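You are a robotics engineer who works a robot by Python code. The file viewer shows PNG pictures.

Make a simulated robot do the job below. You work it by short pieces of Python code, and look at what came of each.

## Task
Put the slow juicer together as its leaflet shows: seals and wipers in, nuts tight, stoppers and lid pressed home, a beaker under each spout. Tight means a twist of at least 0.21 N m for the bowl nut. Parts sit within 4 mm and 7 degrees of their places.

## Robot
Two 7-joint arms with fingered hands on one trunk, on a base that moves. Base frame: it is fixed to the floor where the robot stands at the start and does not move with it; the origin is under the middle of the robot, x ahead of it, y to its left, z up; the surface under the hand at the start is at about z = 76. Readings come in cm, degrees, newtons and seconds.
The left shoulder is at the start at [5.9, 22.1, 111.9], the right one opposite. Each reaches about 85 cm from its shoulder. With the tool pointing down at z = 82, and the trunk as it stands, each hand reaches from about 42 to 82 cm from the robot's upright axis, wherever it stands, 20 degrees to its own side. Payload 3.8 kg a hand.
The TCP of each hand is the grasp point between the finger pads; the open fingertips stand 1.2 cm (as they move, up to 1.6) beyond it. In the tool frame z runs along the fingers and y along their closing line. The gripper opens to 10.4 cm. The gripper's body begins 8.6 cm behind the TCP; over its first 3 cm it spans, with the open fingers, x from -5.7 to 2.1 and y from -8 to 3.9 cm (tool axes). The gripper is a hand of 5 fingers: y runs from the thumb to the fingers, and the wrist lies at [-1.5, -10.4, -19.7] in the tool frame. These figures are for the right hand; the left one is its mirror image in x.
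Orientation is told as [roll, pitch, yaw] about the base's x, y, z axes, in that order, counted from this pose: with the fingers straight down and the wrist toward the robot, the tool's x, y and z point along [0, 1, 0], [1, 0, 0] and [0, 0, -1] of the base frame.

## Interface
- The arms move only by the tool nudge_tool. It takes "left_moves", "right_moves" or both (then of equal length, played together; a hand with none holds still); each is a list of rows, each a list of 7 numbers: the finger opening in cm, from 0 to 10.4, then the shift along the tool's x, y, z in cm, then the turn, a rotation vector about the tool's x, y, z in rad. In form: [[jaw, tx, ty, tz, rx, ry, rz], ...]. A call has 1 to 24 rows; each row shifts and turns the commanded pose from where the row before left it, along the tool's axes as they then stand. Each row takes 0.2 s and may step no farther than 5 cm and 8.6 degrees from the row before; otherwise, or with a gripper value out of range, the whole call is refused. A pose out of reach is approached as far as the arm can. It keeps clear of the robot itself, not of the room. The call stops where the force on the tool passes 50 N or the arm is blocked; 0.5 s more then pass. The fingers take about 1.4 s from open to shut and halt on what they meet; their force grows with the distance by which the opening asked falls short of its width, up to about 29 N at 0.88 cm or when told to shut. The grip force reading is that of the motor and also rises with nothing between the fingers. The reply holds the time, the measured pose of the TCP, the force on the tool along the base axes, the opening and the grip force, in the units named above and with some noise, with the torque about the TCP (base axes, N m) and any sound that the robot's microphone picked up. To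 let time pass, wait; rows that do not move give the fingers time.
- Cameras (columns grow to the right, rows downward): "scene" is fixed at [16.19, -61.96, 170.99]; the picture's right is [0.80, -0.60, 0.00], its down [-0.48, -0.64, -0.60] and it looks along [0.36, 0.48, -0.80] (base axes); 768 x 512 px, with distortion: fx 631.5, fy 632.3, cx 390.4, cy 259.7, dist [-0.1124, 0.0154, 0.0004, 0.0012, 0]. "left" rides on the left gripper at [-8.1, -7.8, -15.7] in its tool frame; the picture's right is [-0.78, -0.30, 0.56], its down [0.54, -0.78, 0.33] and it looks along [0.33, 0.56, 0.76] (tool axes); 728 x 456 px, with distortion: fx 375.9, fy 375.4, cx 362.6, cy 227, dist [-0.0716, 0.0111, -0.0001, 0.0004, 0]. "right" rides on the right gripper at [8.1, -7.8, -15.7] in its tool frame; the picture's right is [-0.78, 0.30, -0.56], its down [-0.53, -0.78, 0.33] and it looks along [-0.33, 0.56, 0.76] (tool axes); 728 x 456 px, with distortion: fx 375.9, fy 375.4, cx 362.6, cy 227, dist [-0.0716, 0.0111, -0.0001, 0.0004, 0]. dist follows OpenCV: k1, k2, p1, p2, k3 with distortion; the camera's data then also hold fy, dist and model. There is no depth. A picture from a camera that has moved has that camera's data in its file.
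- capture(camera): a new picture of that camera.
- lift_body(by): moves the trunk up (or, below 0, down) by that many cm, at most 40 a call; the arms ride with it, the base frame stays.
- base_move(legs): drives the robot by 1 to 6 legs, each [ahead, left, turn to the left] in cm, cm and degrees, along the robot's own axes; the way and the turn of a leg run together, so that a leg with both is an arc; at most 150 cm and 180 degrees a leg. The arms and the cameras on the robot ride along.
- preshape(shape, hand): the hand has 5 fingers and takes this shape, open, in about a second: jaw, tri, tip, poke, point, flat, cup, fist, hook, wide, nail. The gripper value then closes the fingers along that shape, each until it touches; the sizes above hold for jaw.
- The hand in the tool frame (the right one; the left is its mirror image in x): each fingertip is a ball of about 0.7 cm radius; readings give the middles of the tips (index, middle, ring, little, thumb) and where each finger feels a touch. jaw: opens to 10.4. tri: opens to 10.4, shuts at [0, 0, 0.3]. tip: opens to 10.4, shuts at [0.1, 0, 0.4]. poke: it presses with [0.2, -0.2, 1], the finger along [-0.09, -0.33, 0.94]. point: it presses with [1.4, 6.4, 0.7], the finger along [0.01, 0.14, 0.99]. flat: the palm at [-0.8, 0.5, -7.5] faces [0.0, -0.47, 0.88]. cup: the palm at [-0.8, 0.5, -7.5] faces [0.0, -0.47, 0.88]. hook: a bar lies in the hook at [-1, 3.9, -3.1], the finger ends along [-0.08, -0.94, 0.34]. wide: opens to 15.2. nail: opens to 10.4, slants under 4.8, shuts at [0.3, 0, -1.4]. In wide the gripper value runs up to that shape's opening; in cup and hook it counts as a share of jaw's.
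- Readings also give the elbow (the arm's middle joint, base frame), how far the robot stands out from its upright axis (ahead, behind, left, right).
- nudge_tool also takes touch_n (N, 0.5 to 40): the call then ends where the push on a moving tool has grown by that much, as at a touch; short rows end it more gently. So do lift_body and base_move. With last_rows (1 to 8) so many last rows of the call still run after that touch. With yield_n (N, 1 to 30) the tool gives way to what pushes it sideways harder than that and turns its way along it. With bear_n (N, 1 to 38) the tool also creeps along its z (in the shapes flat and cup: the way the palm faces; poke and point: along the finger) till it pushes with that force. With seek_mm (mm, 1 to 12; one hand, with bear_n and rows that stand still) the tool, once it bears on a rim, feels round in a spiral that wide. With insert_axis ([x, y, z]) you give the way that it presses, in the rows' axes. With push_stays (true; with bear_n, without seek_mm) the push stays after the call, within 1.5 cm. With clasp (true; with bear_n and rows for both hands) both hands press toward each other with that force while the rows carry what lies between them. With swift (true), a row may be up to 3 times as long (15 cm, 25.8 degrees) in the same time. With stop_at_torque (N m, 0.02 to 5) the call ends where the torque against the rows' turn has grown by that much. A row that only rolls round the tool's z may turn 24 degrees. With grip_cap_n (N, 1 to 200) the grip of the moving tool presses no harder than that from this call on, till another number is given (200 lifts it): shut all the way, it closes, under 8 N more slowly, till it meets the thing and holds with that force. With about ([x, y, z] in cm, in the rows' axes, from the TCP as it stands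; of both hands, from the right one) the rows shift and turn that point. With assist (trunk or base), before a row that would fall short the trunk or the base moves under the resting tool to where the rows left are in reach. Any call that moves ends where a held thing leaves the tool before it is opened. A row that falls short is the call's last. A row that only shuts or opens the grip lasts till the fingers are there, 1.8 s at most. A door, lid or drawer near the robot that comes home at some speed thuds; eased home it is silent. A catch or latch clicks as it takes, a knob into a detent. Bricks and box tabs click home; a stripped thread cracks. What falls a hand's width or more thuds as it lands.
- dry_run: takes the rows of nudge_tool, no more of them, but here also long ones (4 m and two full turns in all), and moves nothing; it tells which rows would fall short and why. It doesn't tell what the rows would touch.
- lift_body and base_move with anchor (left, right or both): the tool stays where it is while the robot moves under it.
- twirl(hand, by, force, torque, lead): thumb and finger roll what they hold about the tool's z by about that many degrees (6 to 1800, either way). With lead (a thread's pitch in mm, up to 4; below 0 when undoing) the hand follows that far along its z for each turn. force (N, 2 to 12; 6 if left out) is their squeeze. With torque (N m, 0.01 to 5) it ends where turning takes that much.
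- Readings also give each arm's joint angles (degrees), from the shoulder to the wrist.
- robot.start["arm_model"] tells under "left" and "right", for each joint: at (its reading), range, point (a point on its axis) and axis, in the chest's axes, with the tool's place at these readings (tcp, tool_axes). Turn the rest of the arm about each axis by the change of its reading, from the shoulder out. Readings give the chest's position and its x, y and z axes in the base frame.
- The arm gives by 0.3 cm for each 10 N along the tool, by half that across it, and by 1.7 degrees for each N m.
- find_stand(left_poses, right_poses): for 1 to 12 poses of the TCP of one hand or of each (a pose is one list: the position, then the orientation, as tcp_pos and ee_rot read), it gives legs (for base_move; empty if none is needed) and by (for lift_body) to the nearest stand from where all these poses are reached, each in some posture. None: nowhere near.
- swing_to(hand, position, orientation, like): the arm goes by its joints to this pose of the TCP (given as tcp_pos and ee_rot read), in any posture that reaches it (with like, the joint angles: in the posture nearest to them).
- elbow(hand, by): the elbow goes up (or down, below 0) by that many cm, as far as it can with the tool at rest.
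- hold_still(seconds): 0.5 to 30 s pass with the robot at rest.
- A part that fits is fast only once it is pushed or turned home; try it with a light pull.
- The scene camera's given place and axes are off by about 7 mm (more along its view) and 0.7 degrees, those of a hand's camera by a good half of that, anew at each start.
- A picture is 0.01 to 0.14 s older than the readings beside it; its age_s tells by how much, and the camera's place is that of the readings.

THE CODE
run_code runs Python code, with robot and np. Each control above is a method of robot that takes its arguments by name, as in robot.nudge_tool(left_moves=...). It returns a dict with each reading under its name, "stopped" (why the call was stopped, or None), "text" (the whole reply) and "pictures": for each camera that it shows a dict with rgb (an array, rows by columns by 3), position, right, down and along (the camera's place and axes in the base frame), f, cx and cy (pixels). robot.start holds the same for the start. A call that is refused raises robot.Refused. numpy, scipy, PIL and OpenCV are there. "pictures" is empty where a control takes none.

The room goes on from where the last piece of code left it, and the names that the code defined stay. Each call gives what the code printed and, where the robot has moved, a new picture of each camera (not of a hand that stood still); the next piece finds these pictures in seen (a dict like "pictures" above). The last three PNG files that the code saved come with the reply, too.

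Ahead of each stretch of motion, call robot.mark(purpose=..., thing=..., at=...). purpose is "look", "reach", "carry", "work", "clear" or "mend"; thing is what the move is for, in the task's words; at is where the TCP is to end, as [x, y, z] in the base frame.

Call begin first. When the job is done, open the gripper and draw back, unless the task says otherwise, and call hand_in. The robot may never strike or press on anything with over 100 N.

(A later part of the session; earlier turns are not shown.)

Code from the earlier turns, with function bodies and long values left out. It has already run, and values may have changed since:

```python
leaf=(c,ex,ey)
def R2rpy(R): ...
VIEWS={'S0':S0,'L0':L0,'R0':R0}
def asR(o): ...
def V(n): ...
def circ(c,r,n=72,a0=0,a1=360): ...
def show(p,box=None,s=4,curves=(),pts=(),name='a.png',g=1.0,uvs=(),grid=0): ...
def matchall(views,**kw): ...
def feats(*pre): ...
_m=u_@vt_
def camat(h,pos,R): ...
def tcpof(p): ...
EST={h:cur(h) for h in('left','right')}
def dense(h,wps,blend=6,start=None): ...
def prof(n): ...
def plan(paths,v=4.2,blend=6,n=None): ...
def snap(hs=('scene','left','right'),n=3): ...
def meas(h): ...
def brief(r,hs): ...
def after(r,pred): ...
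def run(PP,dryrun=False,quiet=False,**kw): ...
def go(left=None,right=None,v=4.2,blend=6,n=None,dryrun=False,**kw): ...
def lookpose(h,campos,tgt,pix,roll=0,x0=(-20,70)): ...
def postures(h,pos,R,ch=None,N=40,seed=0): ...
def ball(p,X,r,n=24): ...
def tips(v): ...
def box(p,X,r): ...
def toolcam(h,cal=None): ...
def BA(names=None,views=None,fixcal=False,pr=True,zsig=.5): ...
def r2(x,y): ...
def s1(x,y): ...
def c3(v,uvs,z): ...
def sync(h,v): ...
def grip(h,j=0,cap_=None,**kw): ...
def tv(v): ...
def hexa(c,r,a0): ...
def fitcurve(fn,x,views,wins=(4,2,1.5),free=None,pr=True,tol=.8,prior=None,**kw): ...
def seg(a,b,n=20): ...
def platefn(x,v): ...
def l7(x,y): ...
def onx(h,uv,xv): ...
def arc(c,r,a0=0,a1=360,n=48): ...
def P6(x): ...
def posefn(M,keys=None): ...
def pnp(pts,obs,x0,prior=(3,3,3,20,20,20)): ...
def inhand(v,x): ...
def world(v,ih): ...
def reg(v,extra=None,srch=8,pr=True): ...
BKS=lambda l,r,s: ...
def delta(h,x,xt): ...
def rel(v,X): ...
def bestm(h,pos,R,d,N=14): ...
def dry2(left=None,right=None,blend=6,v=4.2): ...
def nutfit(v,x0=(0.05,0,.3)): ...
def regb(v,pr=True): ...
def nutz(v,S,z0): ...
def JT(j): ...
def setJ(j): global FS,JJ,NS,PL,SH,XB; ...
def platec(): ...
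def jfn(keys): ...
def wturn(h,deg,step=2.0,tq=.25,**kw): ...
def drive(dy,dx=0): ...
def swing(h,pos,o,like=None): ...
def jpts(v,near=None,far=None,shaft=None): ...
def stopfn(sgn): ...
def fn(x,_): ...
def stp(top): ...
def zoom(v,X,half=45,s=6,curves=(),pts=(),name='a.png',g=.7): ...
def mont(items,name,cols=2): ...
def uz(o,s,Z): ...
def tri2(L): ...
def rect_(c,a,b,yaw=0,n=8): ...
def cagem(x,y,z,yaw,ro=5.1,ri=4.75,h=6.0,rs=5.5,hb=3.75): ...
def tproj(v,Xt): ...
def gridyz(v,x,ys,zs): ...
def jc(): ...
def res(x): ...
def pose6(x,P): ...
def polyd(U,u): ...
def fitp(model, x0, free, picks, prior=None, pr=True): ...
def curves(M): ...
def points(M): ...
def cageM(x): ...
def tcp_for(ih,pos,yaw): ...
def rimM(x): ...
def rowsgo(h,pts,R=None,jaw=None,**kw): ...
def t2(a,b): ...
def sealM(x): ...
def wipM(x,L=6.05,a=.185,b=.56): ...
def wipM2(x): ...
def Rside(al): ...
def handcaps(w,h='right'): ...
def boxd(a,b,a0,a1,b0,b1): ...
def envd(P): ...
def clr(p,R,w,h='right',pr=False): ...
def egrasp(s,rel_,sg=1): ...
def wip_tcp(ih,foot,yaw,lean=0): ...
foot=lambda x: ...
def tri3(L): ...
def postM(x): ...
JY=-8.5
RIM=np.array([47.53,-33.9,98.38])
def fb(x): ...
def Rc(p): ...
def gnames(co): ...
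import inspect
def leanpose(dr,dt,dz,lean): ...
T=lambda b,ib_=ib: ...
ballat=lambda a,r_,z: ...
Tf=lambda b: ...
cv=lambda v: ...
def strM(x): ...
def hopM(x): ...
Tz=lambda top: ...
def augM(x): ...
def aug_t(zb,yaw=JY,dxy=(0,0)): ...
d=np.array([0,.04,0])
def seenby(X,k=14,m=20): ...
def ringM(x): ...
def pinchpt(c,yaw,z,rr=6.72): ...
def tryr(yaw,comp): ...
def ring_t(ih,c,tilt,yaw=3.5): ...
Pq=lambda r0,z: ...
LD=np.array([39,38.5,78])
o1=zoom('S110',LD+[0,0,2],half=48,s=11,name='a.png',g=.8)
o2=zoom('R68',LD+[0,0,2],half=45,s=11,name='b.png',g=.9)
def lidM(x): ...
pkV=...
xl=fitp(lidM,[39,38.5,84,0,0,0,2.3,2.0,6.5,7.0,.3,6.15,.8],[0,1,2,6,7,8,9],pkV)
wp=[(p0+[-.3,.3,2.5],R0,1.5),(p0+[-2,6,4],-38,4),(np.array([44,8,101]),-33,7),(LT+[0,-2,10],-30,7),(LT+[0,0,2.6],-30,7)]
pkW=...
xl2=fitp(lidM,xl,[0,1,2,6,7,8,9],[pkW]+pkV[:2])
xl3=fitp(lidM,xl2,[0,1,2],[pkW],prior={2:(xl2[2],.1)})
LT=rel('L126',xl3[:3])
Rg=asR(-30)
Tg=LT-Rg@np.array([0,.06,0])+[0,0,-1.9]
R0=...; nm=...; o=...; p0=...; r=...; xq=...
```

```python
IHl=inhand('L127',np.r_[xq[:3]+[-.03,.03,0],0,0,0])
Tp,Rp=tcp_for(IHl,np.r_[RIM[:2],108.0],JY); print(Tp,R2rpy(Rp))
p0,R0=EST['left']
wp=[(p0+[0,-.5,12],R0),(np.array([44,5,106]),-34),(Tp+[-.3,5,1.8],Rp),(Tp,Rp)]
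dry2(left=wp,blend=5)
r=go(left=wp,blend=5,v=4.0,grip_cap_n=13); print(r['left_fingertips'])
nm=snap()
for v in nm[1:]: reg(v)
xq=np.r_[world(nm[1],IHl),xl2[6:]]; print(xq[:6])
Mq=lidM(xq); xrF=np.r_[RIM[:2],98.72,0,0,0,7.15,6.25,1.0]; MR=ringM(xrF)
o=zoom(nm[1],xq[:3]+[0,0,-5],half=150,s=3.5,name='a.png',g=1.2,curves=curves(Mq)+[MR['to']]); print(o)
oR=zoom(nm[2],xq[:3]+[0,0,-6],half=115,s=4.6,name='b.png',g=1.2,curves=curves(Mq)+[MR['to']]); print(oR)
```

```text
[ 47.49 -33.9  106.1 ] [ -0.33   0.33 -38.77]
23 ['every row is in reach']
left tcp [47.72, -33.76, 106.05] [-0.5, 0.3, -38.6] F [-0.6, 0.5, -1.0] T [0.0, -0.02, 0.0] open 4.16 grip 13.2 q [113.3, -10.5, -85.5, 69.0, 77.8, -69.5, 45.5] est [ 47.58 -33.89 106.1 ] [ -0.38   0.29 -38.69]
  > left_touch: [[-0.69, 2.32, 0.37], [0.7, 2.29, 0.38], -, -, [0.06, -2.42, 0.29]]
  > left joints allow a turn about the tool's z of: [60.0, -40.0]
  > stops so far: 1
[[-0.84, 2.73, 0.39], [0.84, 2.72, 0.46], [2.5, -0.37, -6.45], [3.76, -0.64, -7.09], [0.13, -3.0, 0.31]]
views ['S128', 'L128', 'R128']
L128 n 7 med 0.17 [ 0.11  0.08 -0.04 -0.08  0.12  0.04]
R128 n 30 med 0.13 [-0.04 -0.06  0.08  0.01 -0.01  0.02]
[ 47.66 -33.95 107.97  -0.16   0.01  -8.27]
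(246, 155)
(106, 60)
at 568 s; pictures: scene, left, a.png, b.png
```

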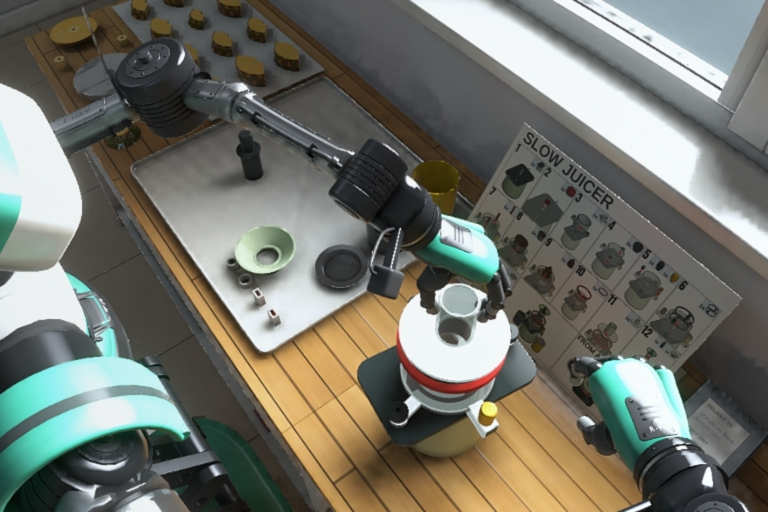

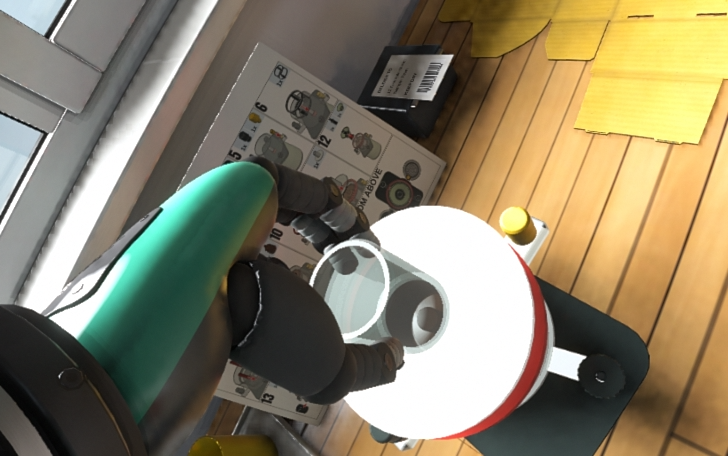

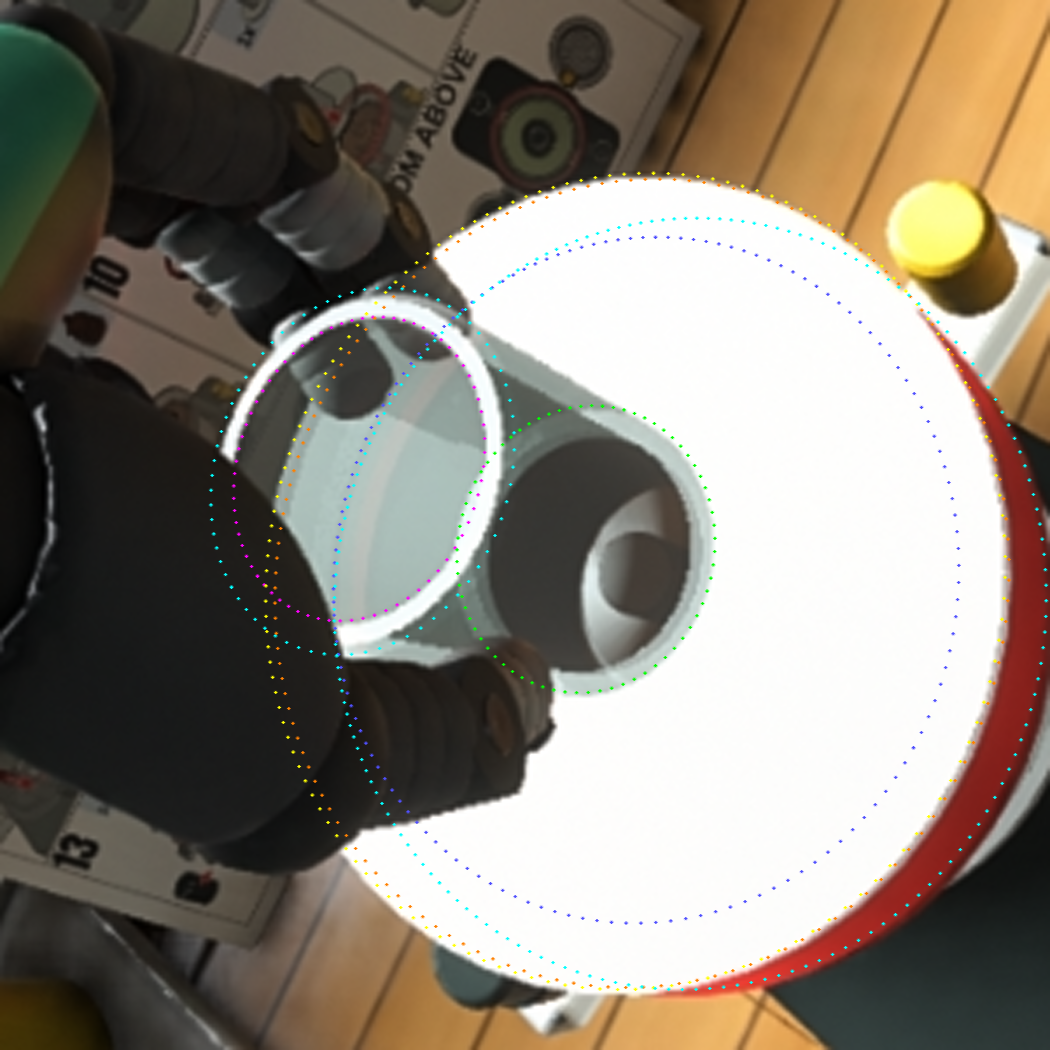

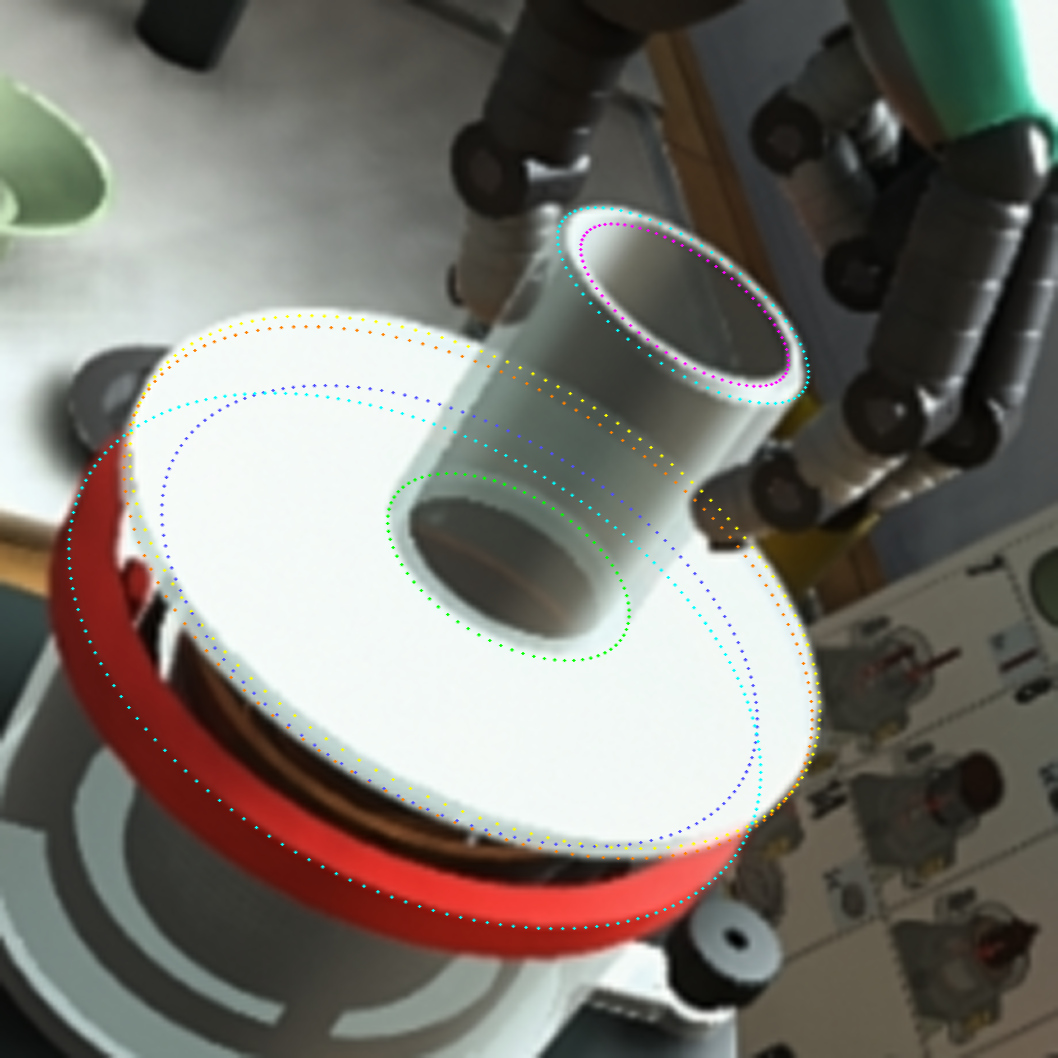

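```python
pkX=[('L128',o,3.5,dict(dt=[(440,248),(540,190),(650,175),(780,203),(890,285),(970,410),(400,905),(500,970),(620,995)],db=[(1010,580),(985,730),(920,860),(820,945)],cb=[(714,540),(690,450),(660,665),(590,695)],ti=[(236,460),(290,352),(385,318),(460,355),(487,450),(455,560),(380,615)])),
     ('R128',oR,4.6,dict(dt=[(160,365),(220,322),(310,308),(400,318),(780,590),(815,670),(820,730)],db=[(120,480),(160,595),(280,720),(420,810),(600,860),(720,843)],to=[(558,240),(600,206),(720,245),(805,365)],cb=[(388,520),(440,605),(560,660),(628,620)]))]
xl4=fitp(lidM,xq,[0,1,2,3,4,9,10],pkX)
pkY=[('L128',o,3.5,dict(to=[(700,995),(850,950),(945,885),(1025,750),(1030,490),(985,390)])),('R128',oR,4.6,dict(bo=[(48,590),(90,710),(200,830),(350,920),(530,960),(650,940)],ti=[(135,610),(200,715),(300,795),(420,860),(540,886),(640,875)],to=[(105,440),(70,510)]))]
xr5=fitp(ringM,xrF,[0,1,2],pkY)
sb=pose6(xl4,[0,0,-7.9]); print('spigot centre',sb,'ring',xr5[:3])
oS=zoom('S128',xq[:3]+[0,0,-7],half=70,s=7,name='c.png',g=1.2,curves=[lidM(xl4)[k] for k in('dt','to')]+[ringM(xr5)['bo']])
oS2=zoom('S127',RIM,half=62,s=8.5,name='a.png',g=1.0,curves=[ringM(xr5)[k] for k in('to','ti')]+[circ(RIM,6.27)])
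```

```text
fit [ 47.57 -33.95 108.06   0.25  -0.12  -8.27   2.51   2.08   6.84   7.02   0.45   6.15   0.8 ] rms 0.96 max 3.0
fit [ 47.48 -33.82  98.8    0.     0.     0.     7.15   6.25   1.  ] rms 1.05 max 2.29
spigot centre [ 47.59 -33.92 100.16] ring [ 47.48 -33.82  98.8 ]
at 568 s; pictures: c.png, a.png
```

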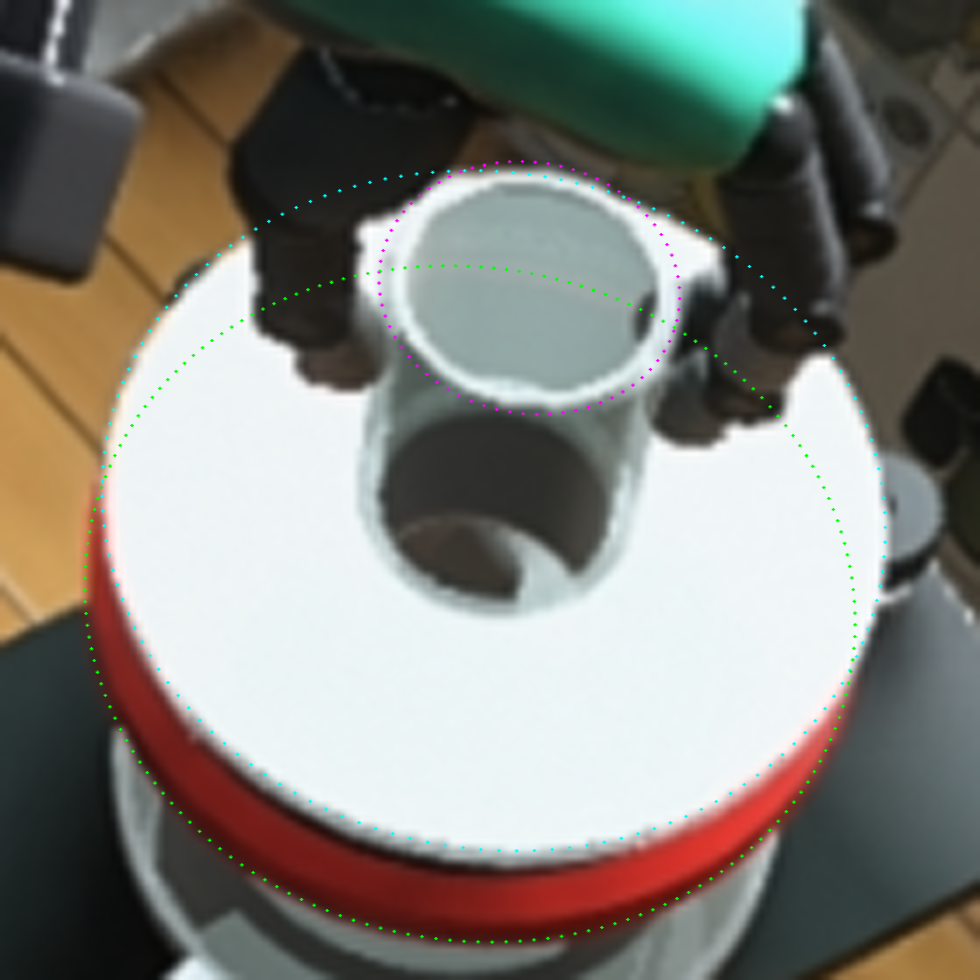

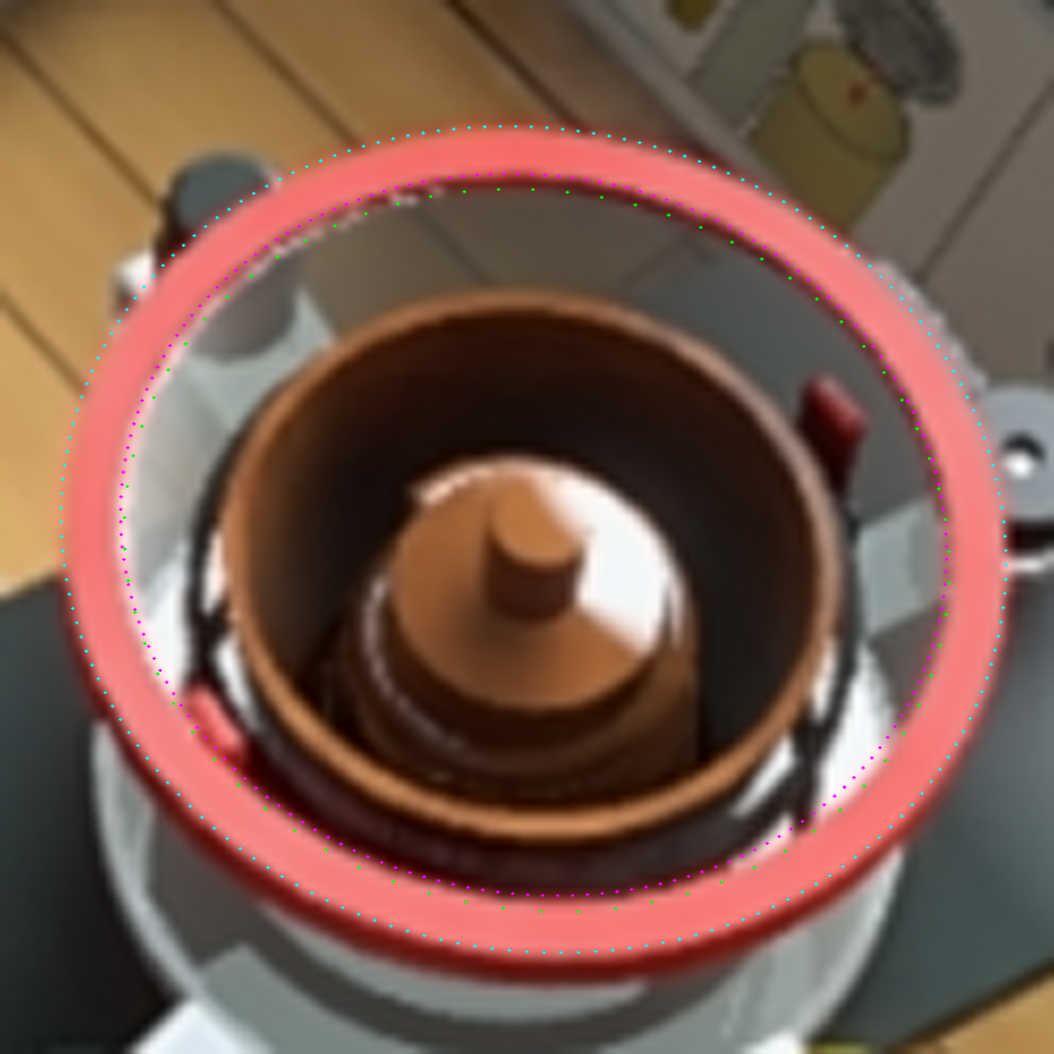

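```python
IHl=inhand('L128',xl4[:6])
p0,R0=EST['left']; d=np.array([-.1,.06,0]); top0=108.06
r=rowsgo('left',[p0+d+[0,0,z-top0] for z in (107.7,107.3,107.05,106.85,106.65,106.45,106.25,106.05,105.85,105.65)],touch_n=4)
print('chute top',top0+EST['left'][0][2]-p0[2],r['left_fingertips'])
nm=snap()
for v in nm[1:]: reg(v)
xq=np.r_[world(nm[1],IHl),xl4[6:]]; print(xq[:6])
Mq=lidM(xq); MR=ringM(xr5)
oR=zoom(nm[2],xq[:3]+[0,0,-5],half=105,s=5,name='b.png',g=1.2,curves=curves(Mq)[:5]+[MR['to']]); print(oR)
```

```text
Traceback (most recent call last):
  File "code259", line 1, in <module>
    IHl=inhand('L128',xl4[:6])
  File "code41", line 4, in inhand
    p,R=tcpof(VIEWS[v]); o,Ro=P6(x); return R.T@(o-p),R.T@Ro
        ~~~~~^^^^^^^^^^
  File "code17", line 9, in tcpof
    P_=VIEWS.get(p.get('name'),p); q=corr(P_,np.zeros(6)); R=Rc(q).T@MR[p['cam']]; return q['position']-R@MNT[p['cam']],R
                                                                     ~~^^^^^^^^^^
KeyError: 'left'
at 568 s; pictures: none, as the robot has not moved
```

```python
print(_m)
MR={'left':_m,'right':np.array([[_m[0,0],-_m[0,1],-_m[0,2]],[-_m[1,0],_m[1,1],_m[1,2]],[-_m[2,0],_m[2,1],_m[2,2]]])}
print(tcpof(VIEWS['L128'])[0],R2rpy(tcpof(VIEWS['L128'])[1]),tcpof(VIEWS['R128'])[0])
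IHl=inhand('L128',xl4[:6]); print(IHl[0])
assert np.linalg.norm(tcpof(VIEWS['L128'])[0]-EST['left'][0])<.4
p0,R0=EST['left']; d=np.array([-.1,.06,0]); top0=108.06
r=rowsgo('left',[p0+d+[0,0,z-top0] for z in (107.7,107.3,107.05,106.85,106.65,106.45,106.25,106.05,105.85,105.65)],touch_n=4)
print('chute top',top0+EST['left'][0][2]-p0[2],r['left_fingertips'])
nm=snap()
for v in nm[1:]: reg(v)
xq=np.r_[world(nm[1],IHl),xl4[6:]]; print(xq[:6])
Mq=lidM(xq); Mring=ringM(xr5)
oR=zoom(nm[2],xq[:3]+[0,0,-5],half=105,s=5,name='b.png',g=1.2,curves=curves(Mq)[:5]+[Mring['to']]); print(oR)
```

```text
[[-0.78 -0.3   0.56]
 [ 0.54 -0.78  0.33]
 [ 0.33  0.56  0.76]]
[ 47.62 -33.95 106.07] [ -0.48   0.26 -38.54] [ 47.88 -51.94 111.11]
[-0.05 -0.05 -1.99]
left tcp [47.67, -33.81, 104.31] [-0.5, -0.1, -38.5] F [2.4, 0.4, 0.0] T [-0.04, -0.1, 0.02] open 3.8 grip 12.7 q [111.5, -9.5, -86.8, 71.5, 75.5, -68.0, 47.6] est [ 47.59 -33.8  104.21] [ -0.43  -0.15 -38.48]
  > left_touch: [[-0.9, 2.39, 0.35], [0.51, 2.53, 1.16], -, -, [0.01, -2.41, 0.31]]
  > left joints allow a turn about the tool's z of: [70.0, -40.0]
  > heard: snap
  > stops so far: 1
  > stopped in row 10 (left hand): the force on the tool changed by as much as was asked; the commanded pose now lies on the row's line, as far along as the tool got
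chute top 106.16732375679646 [[-0.87, 2.6, 0.37], [0.84, 2.72, 0.46], [2.5, -0.37, -6.45], [3.76, -0.64, -7.09], [0.0, -2.56, 0.35]]
views ['S129', 'L129', 'R129']
L129 n 8 med 0.1 [ 0.   -0.03  0.04  0.09  0.04 -0.14]
R129 n 33 med 0.14 [-0.04 -0.07  0.07  0.01 -0.02  0.01]
[ 47.48 -33.85 106.07  -0.04  -0.59  -8.15]
(109, 75)
at 571 s; pictures: scene, left, b.png
```

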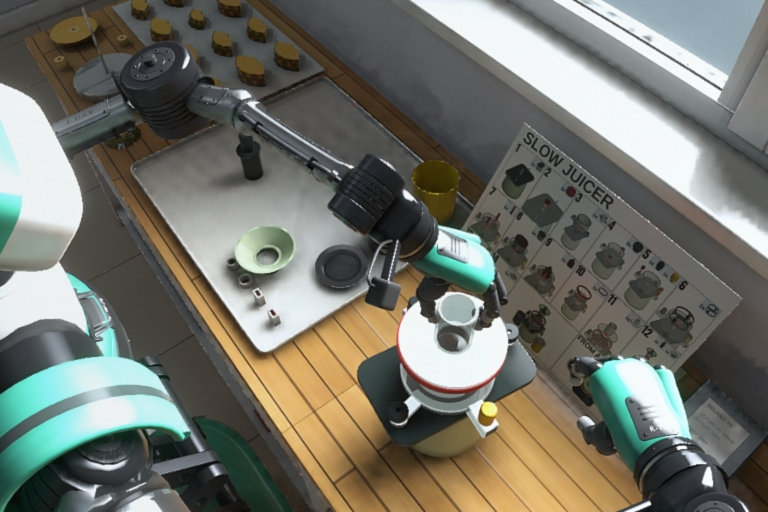

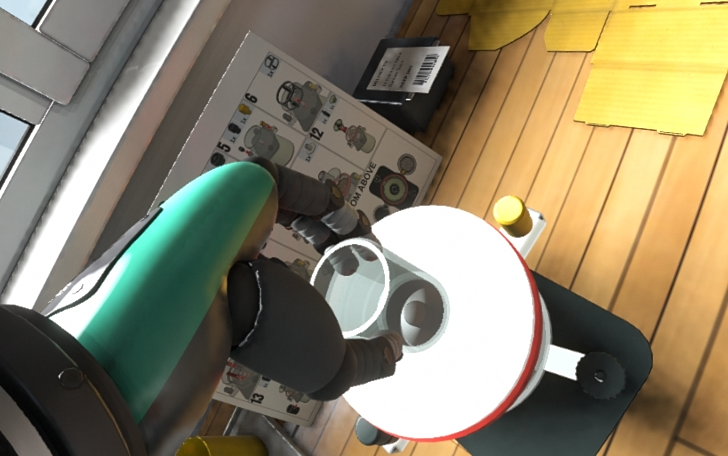

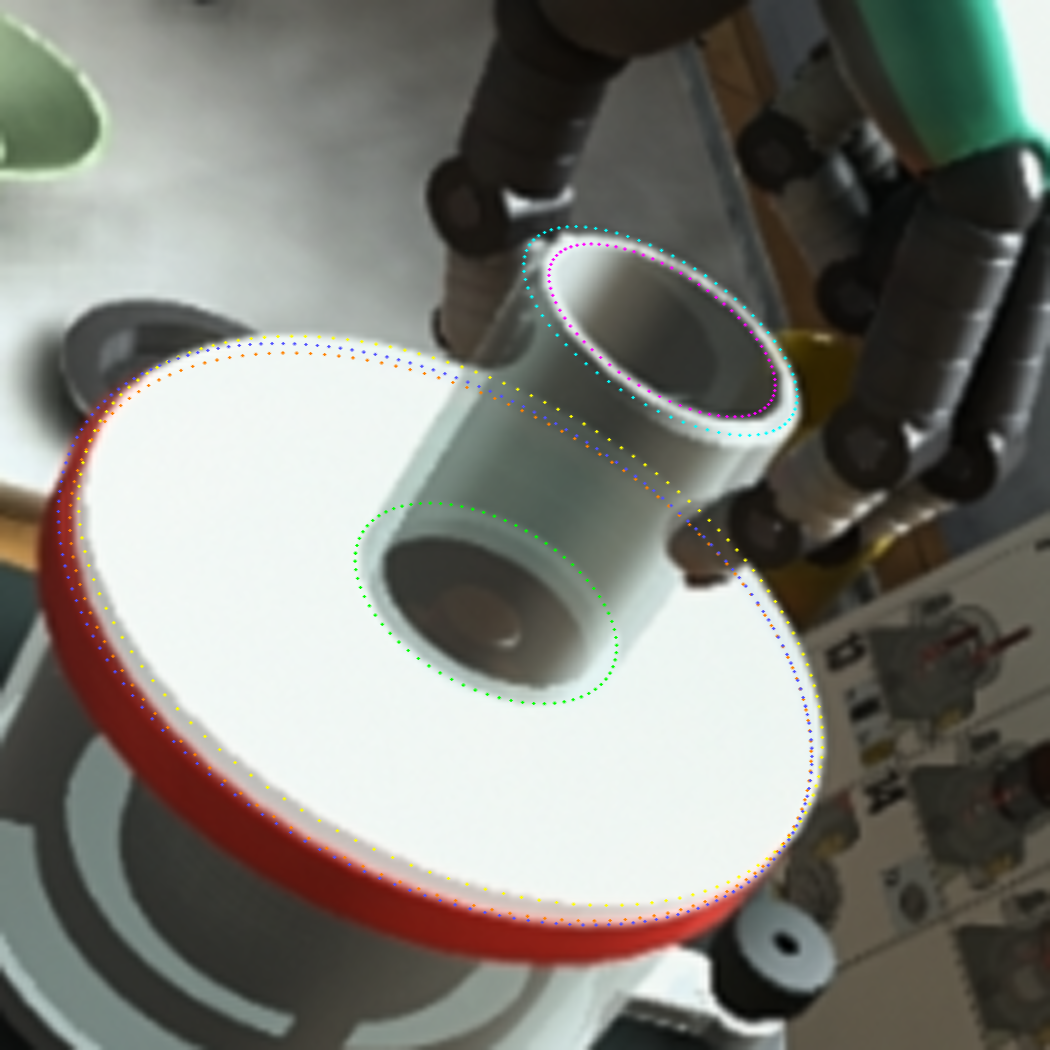

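```python
p0,R0=EST['left']
robot.mark(purpose='work',thing='lid',at=(p0+[0,0,-.5]).round(1).tolist())
r=rowsgo('left',[p0+[0,0,-z] for z in (.15,.3,.45,.6,.75,.9)],touch_n=14); print(r['left_fingertips'])
nm=snap(('right',)); reg(nm[0])
oR=zoom(nm[0],xq[:3]+[0,0,-5],half=105,s=5,name='b.png',g=1.2,curves=curves(Mq)[:5]+[Mring['to']]); print(oR)
```

```text
left tcp [47.59, -33.82, 104.13] [-0.1, -0.3, -38.3] F [0.9, 0.9, 2.0] T [0.02, -0.01, 0.0] open 3.74 grip 13.0 q [111.3, -9.7, -86.8, 71.4, 75.0, -68.2, 47.8] est [ 47.57 -33.8  104.07] [ -0.12  -0.33 -38.2 ]
  > left_touch: [[-0.69, 2.5, 0.44], [0.5, 2.52, 1.08], -, -, [0.07, -2.36, 0.28]]
  > left joints allow a turn about the tool's z of: [70.0, -40.0]
  > stops so far: 1
  > stopped in row 6 (left hand): the force on the tool changed by as much as was asked; the commanded pose now lies on the row's line, as far along as the tool got
[[-0.87, 2.6, 0.37], [0.86, 2.58, 0.35], [2.5, -0.37, -6.45], [3.76, -0.64, -7.09], [0.03, -2.65, 0.21]]
views ['R130']
R130 n 32 med 0.14 [-0.04 -0.06  0.08  0.   -0.02  0.02]
(110, 76)
at 573 s; pictures: scene, b.png
```

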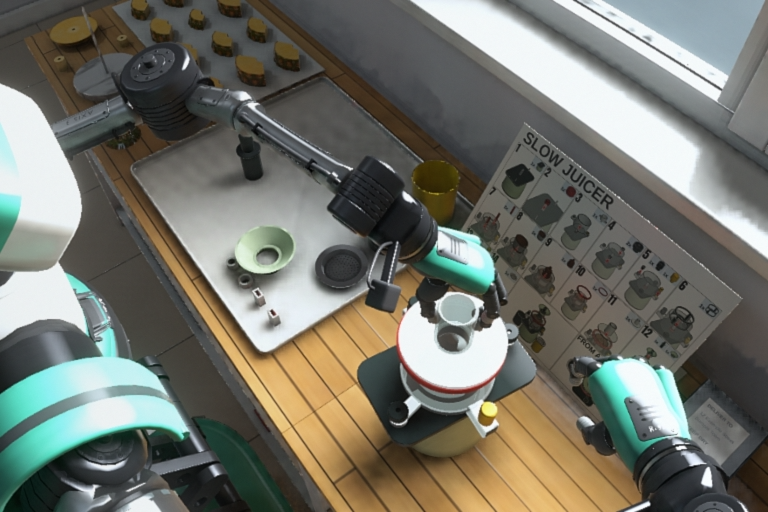

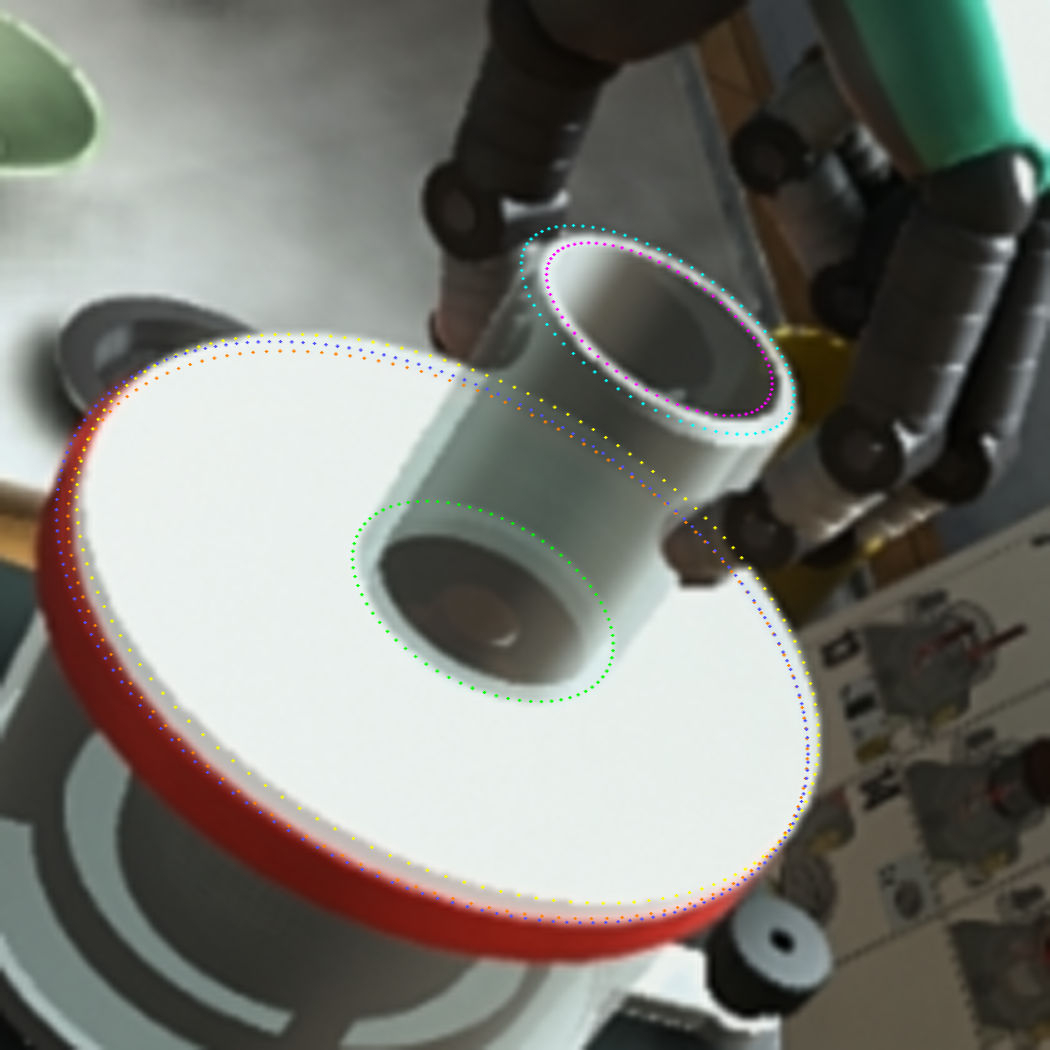

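```python
PU=np.array([50.3,29.3,87.4]); HP=np.array([41,7.69,80.34])
o1=zoom('L126',PU-[0,0,5],half=65,s=7,name='a.png',g=.6)
o2=zoom('L119',HP-[0,0,1],half=130,s=4,name='b.png',g=1.3)
o3=zoom('L118',HP-[0,0,1],half=100,s=5,name='c.png',g=1.3)
print(o1,o2,o3)
```

```text
(304, 79) (351, 2) (305, -73)
at 573 s; pictures: a.png, b.png, c.png
```

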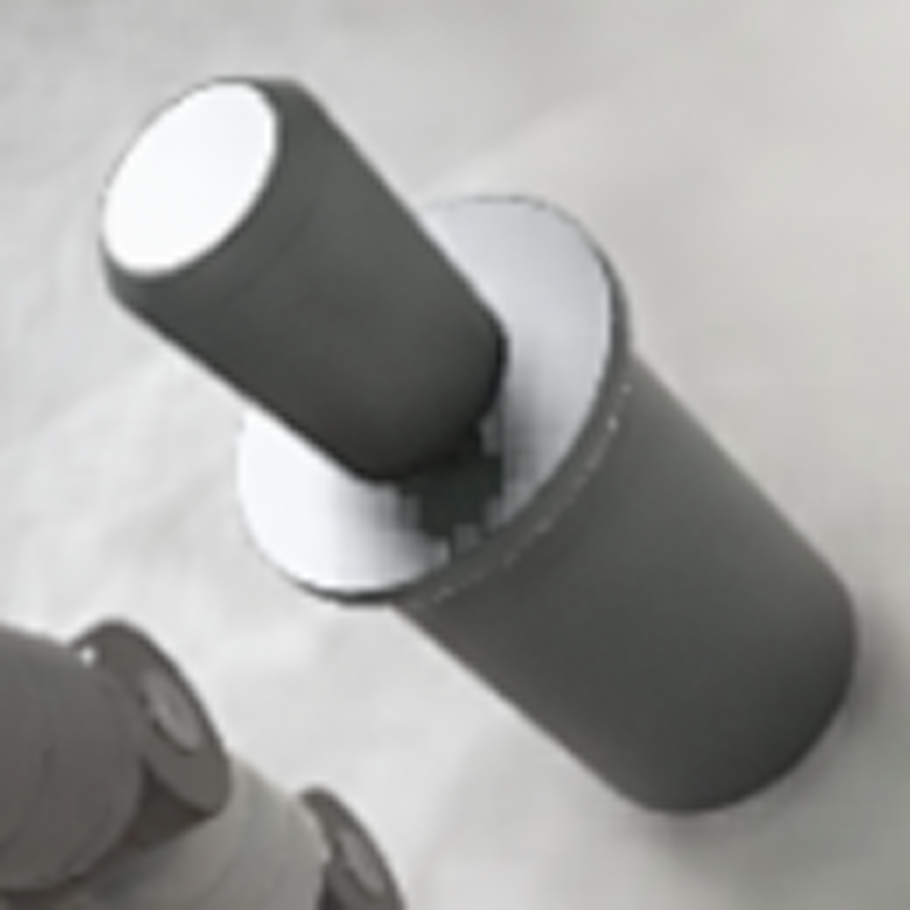

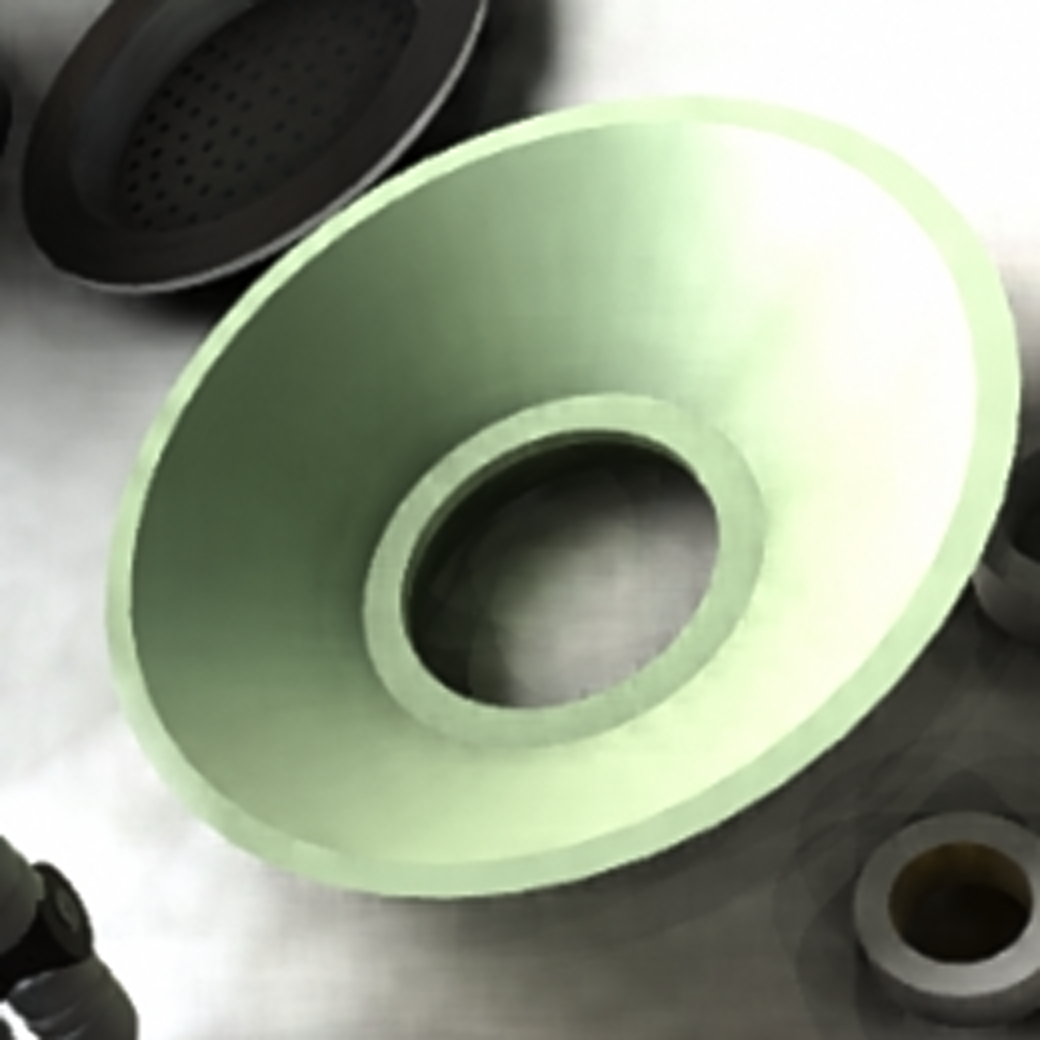

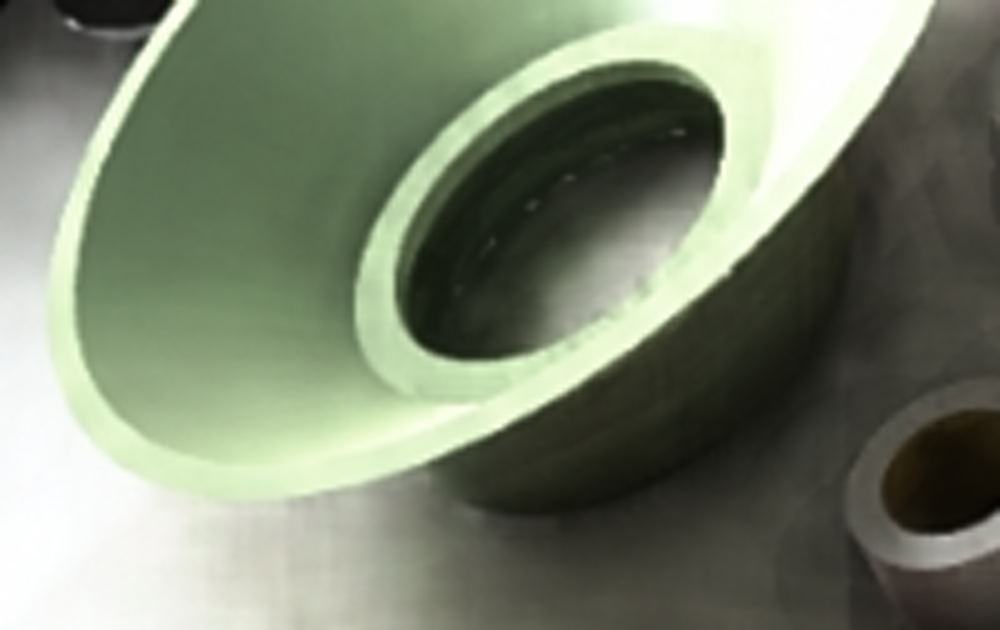

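```python
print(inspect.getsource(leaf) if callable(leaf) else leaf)
show(V('R24'),box=(360,85,470,175),s=9,name='a.png',g=.6)
show(V('R24'),box=(125,135,400,240),s=5,name='b.png',g=.6)
show(V('L125'),box=(300,130,430,260),s=8,name='c.png',g=.6)
```

```text
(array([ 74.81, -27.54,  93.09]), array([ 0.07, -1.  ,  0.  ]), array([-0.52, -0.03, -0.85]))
at 573 s; pictures: a.png, b.png, c.png
```

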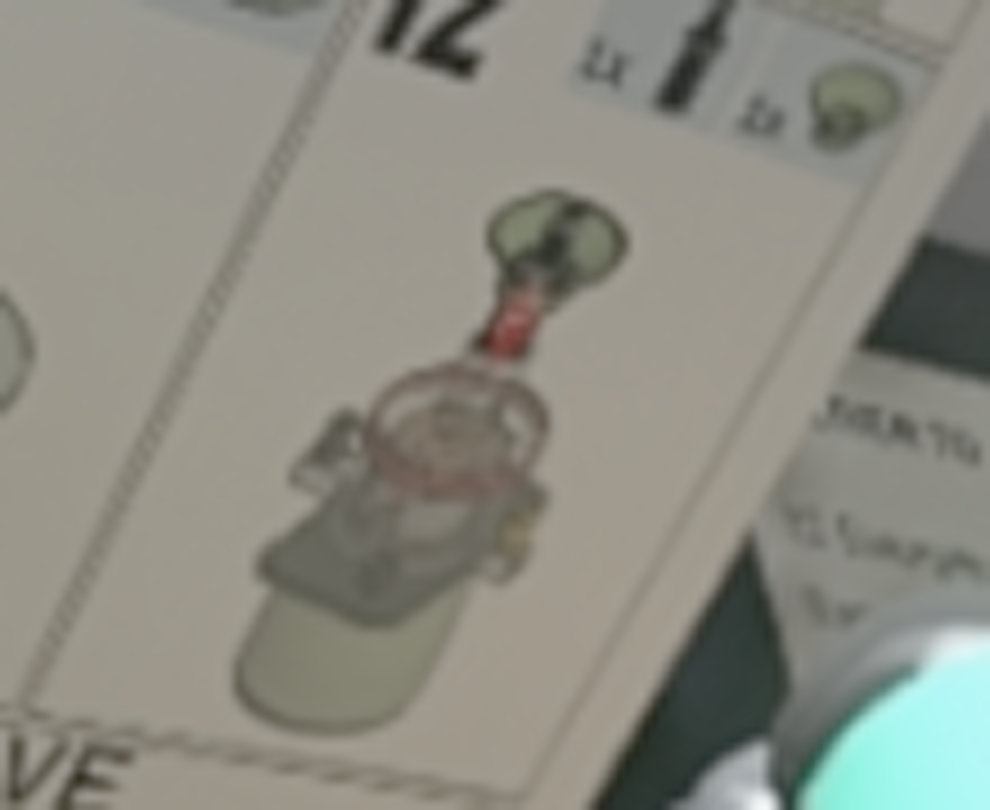

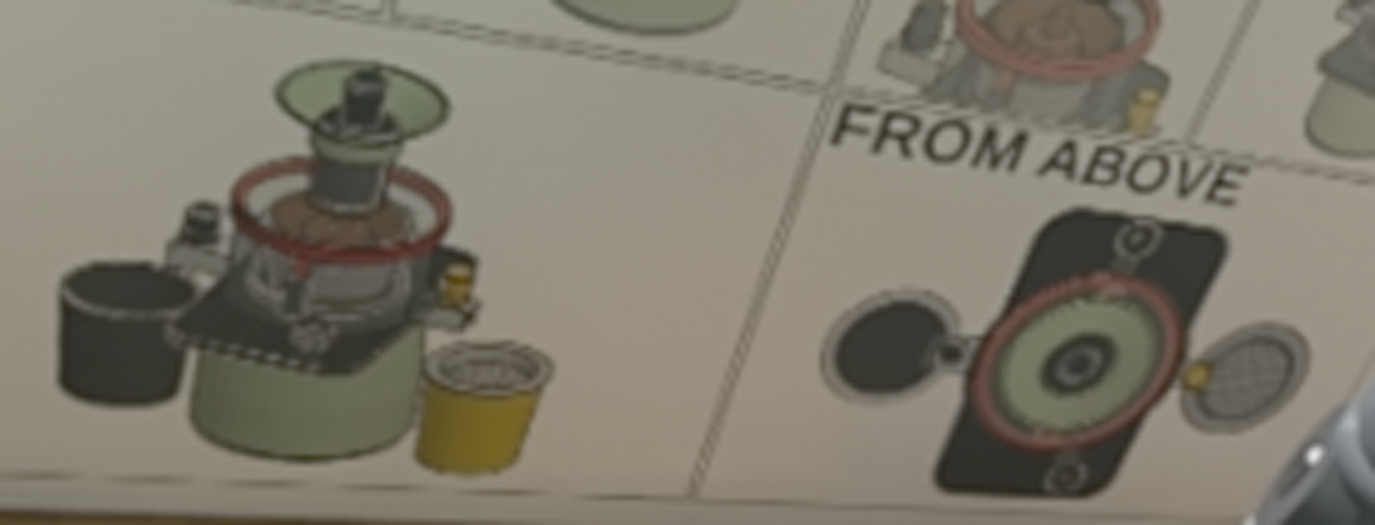

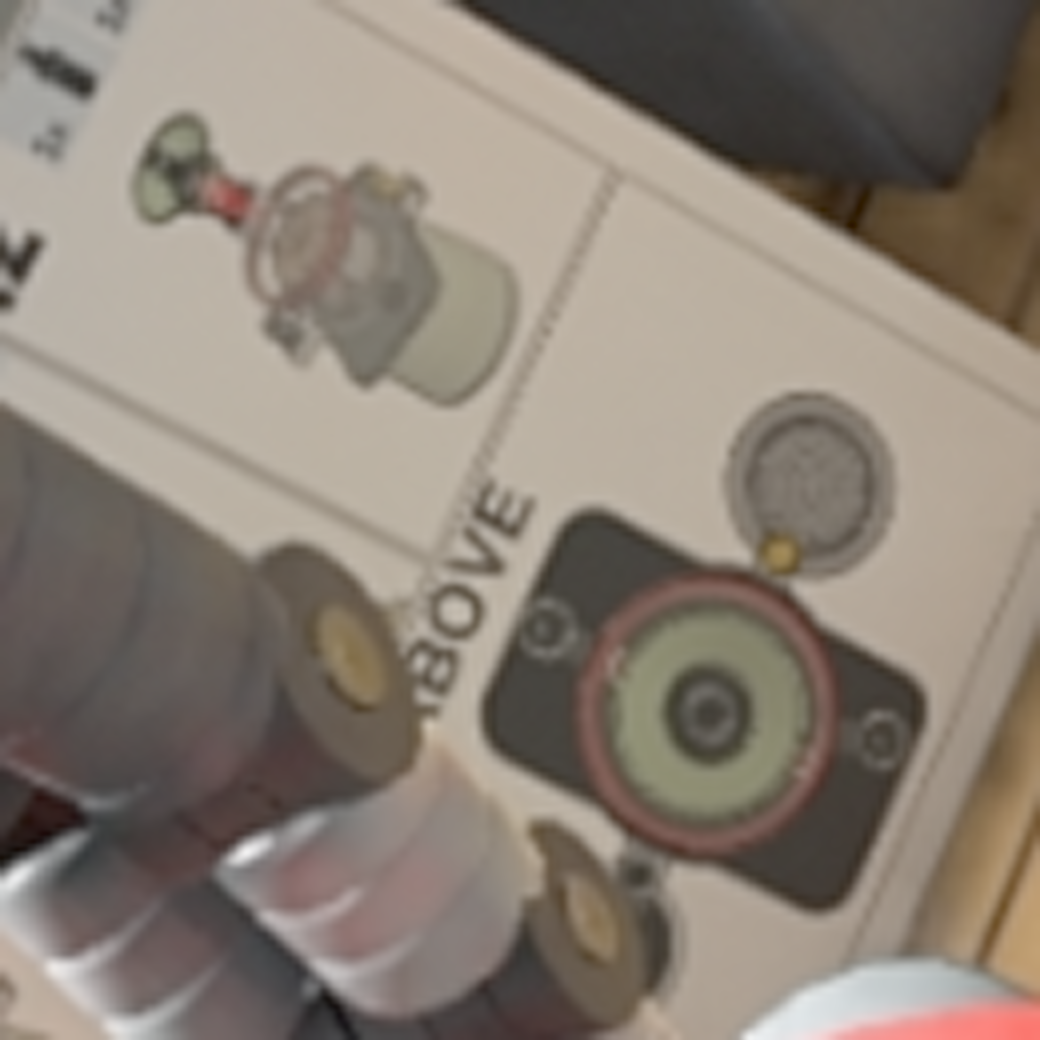

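```python
def pusM(x):
    rk,rt,hc,hk,rf,tf_,rb,hb,rk2=x[6:15]; z=lambda k:np.array([0,0,k])
    M=dict(kt=circ(z(0),rt),kc=circ(z(-hc),rk),kb=circ(z(-hk),rk2),ft=circ(z(-hk),rf),fb=circ(z(-hk-tf_),rf),bo=circ(z(-hb),rb))
    return {k:pose6(x,m) for k,m in M.items()}
pkP=[('L126',o1,7,dict(kt=[(103,220),(140,130),(230,80),(277,140),(230,230),(140,274)],kb=[(505,360),(480,420),(400,482)],ft=[(237,470),(270,555),(350,592),(480,540),(570,430),(612,310),(570,220),(490,196)],fb=[(630,330),(610,430),(540,525),(440,595)],bo=[(858,640),(830,720),(760,785),(680,813)])),
     ('L15',(0,0),2,dict(kt=[(889,355),(915,310),(960,294),(999,335),(975,378),(930,394)],kb=[(1055,425),(1035,458),(1000,471)],ft=[(901,445),(930,497),(1000,525),(1075,497),(1118,425),(1090,355),(1040,330)],bo=[(1136,510),(1115,552),(1065,574)]))]
xp=fitp(pusM,[50.3,29.3,87.4,0,0,0,1.35,1.0,.4,3.8,2.35,.4,1.9,11,1.25],[0,1,2,7,9,10,11,12,13,14],pkP)
def hopM(x):
    ro,ri,h,r1,r2,tl,rco,hb=x[6:14]; z=lambda k:np.array([0,0,k])
    M=dict(to=circ(z(0),ro,n=145),ti=circ(z(0),ri,n=145),ho=circ(z(-h),r1,n=145),hi=circ(z(-h),r2,n=145),hl=circ(z(-h-tl),r2,n=145),bo=circ(z(-hb),rco,n=145))
    return {k:pose6(x,m) for k,m in M.items()}
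pkH_=[('L119',o2,4,dict(to=[(106,600),(150,430),(280,255),(480,130),(690,95),(880,145),(990,260),(1020,400),(970,585),(850,730),(660,850),(450,898),(270,860),(150,750)],ti=[(132,600),(175,430),(300,265),(490,152),(680,122),(860,170),(955,280),(976,400),(930,570),(820,705),(640,820),(450,865),(280,828),(170,730)],
        ho=[(364,600),(420,480),(600,393),(720,430),(767,530),(700,660),(520,749),(400,700)],hi=[(402,600),(450,500),(600,429),(690,460),(720,540),(660,650),(520,708),(430,670)],hl=[(412,590),(470,495),(600,444)])),
      ('L118',o3,5,dict(to=[(46,300),(90,140),(180,10),(110,450),(240,501)],ti=[(76,300),(115,140),(130,430),(250,465),(420,425)],ho=[(355,300),(400,180),(520,65),(660,22)],hi=[(396,290),(440,180),(540,92),(640,60),(724,130),(680,245),(580,330),(470,360)],hl=[(410,290),(460,185),(560,103),(640,80)],bo=[(520,513),(650,485),(780,385),(850,250)]))]
xh=fitp(hopM,[41,7.69,80.34,0,0,0,5.52,5.2,2.33,2.59,2.05,.25,3.0,3.9],[0,1,2,6,7,8,9,10,11,12],pkH_,prior={2:(80.34,.1)})
zoom('L126',PU-[0,0,5],half=65,s=7,name='a.png',g=.6,curves=curves(pusM(xp)))
zoom('L118',HP-[0,0,1],half=100,s=5,name='b.png',g=1,curves=curves(hopM(xh)))
```

```text
fit [49.86 29.04 87.89  0.    0.    0.    1.35  1.03  0.4   3.93  2.38  0.38  2.01 10.66  1.18] rms 0.96 max 2.45
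fit [38.03 10.67 85.54  0.    0.    0.    3.6   3.35  1.49  1.74  1.38 -0.65  2.37  3.9 ] rms 12.31 max 41.01
at 573 s; pictures: a.png, b.png
```

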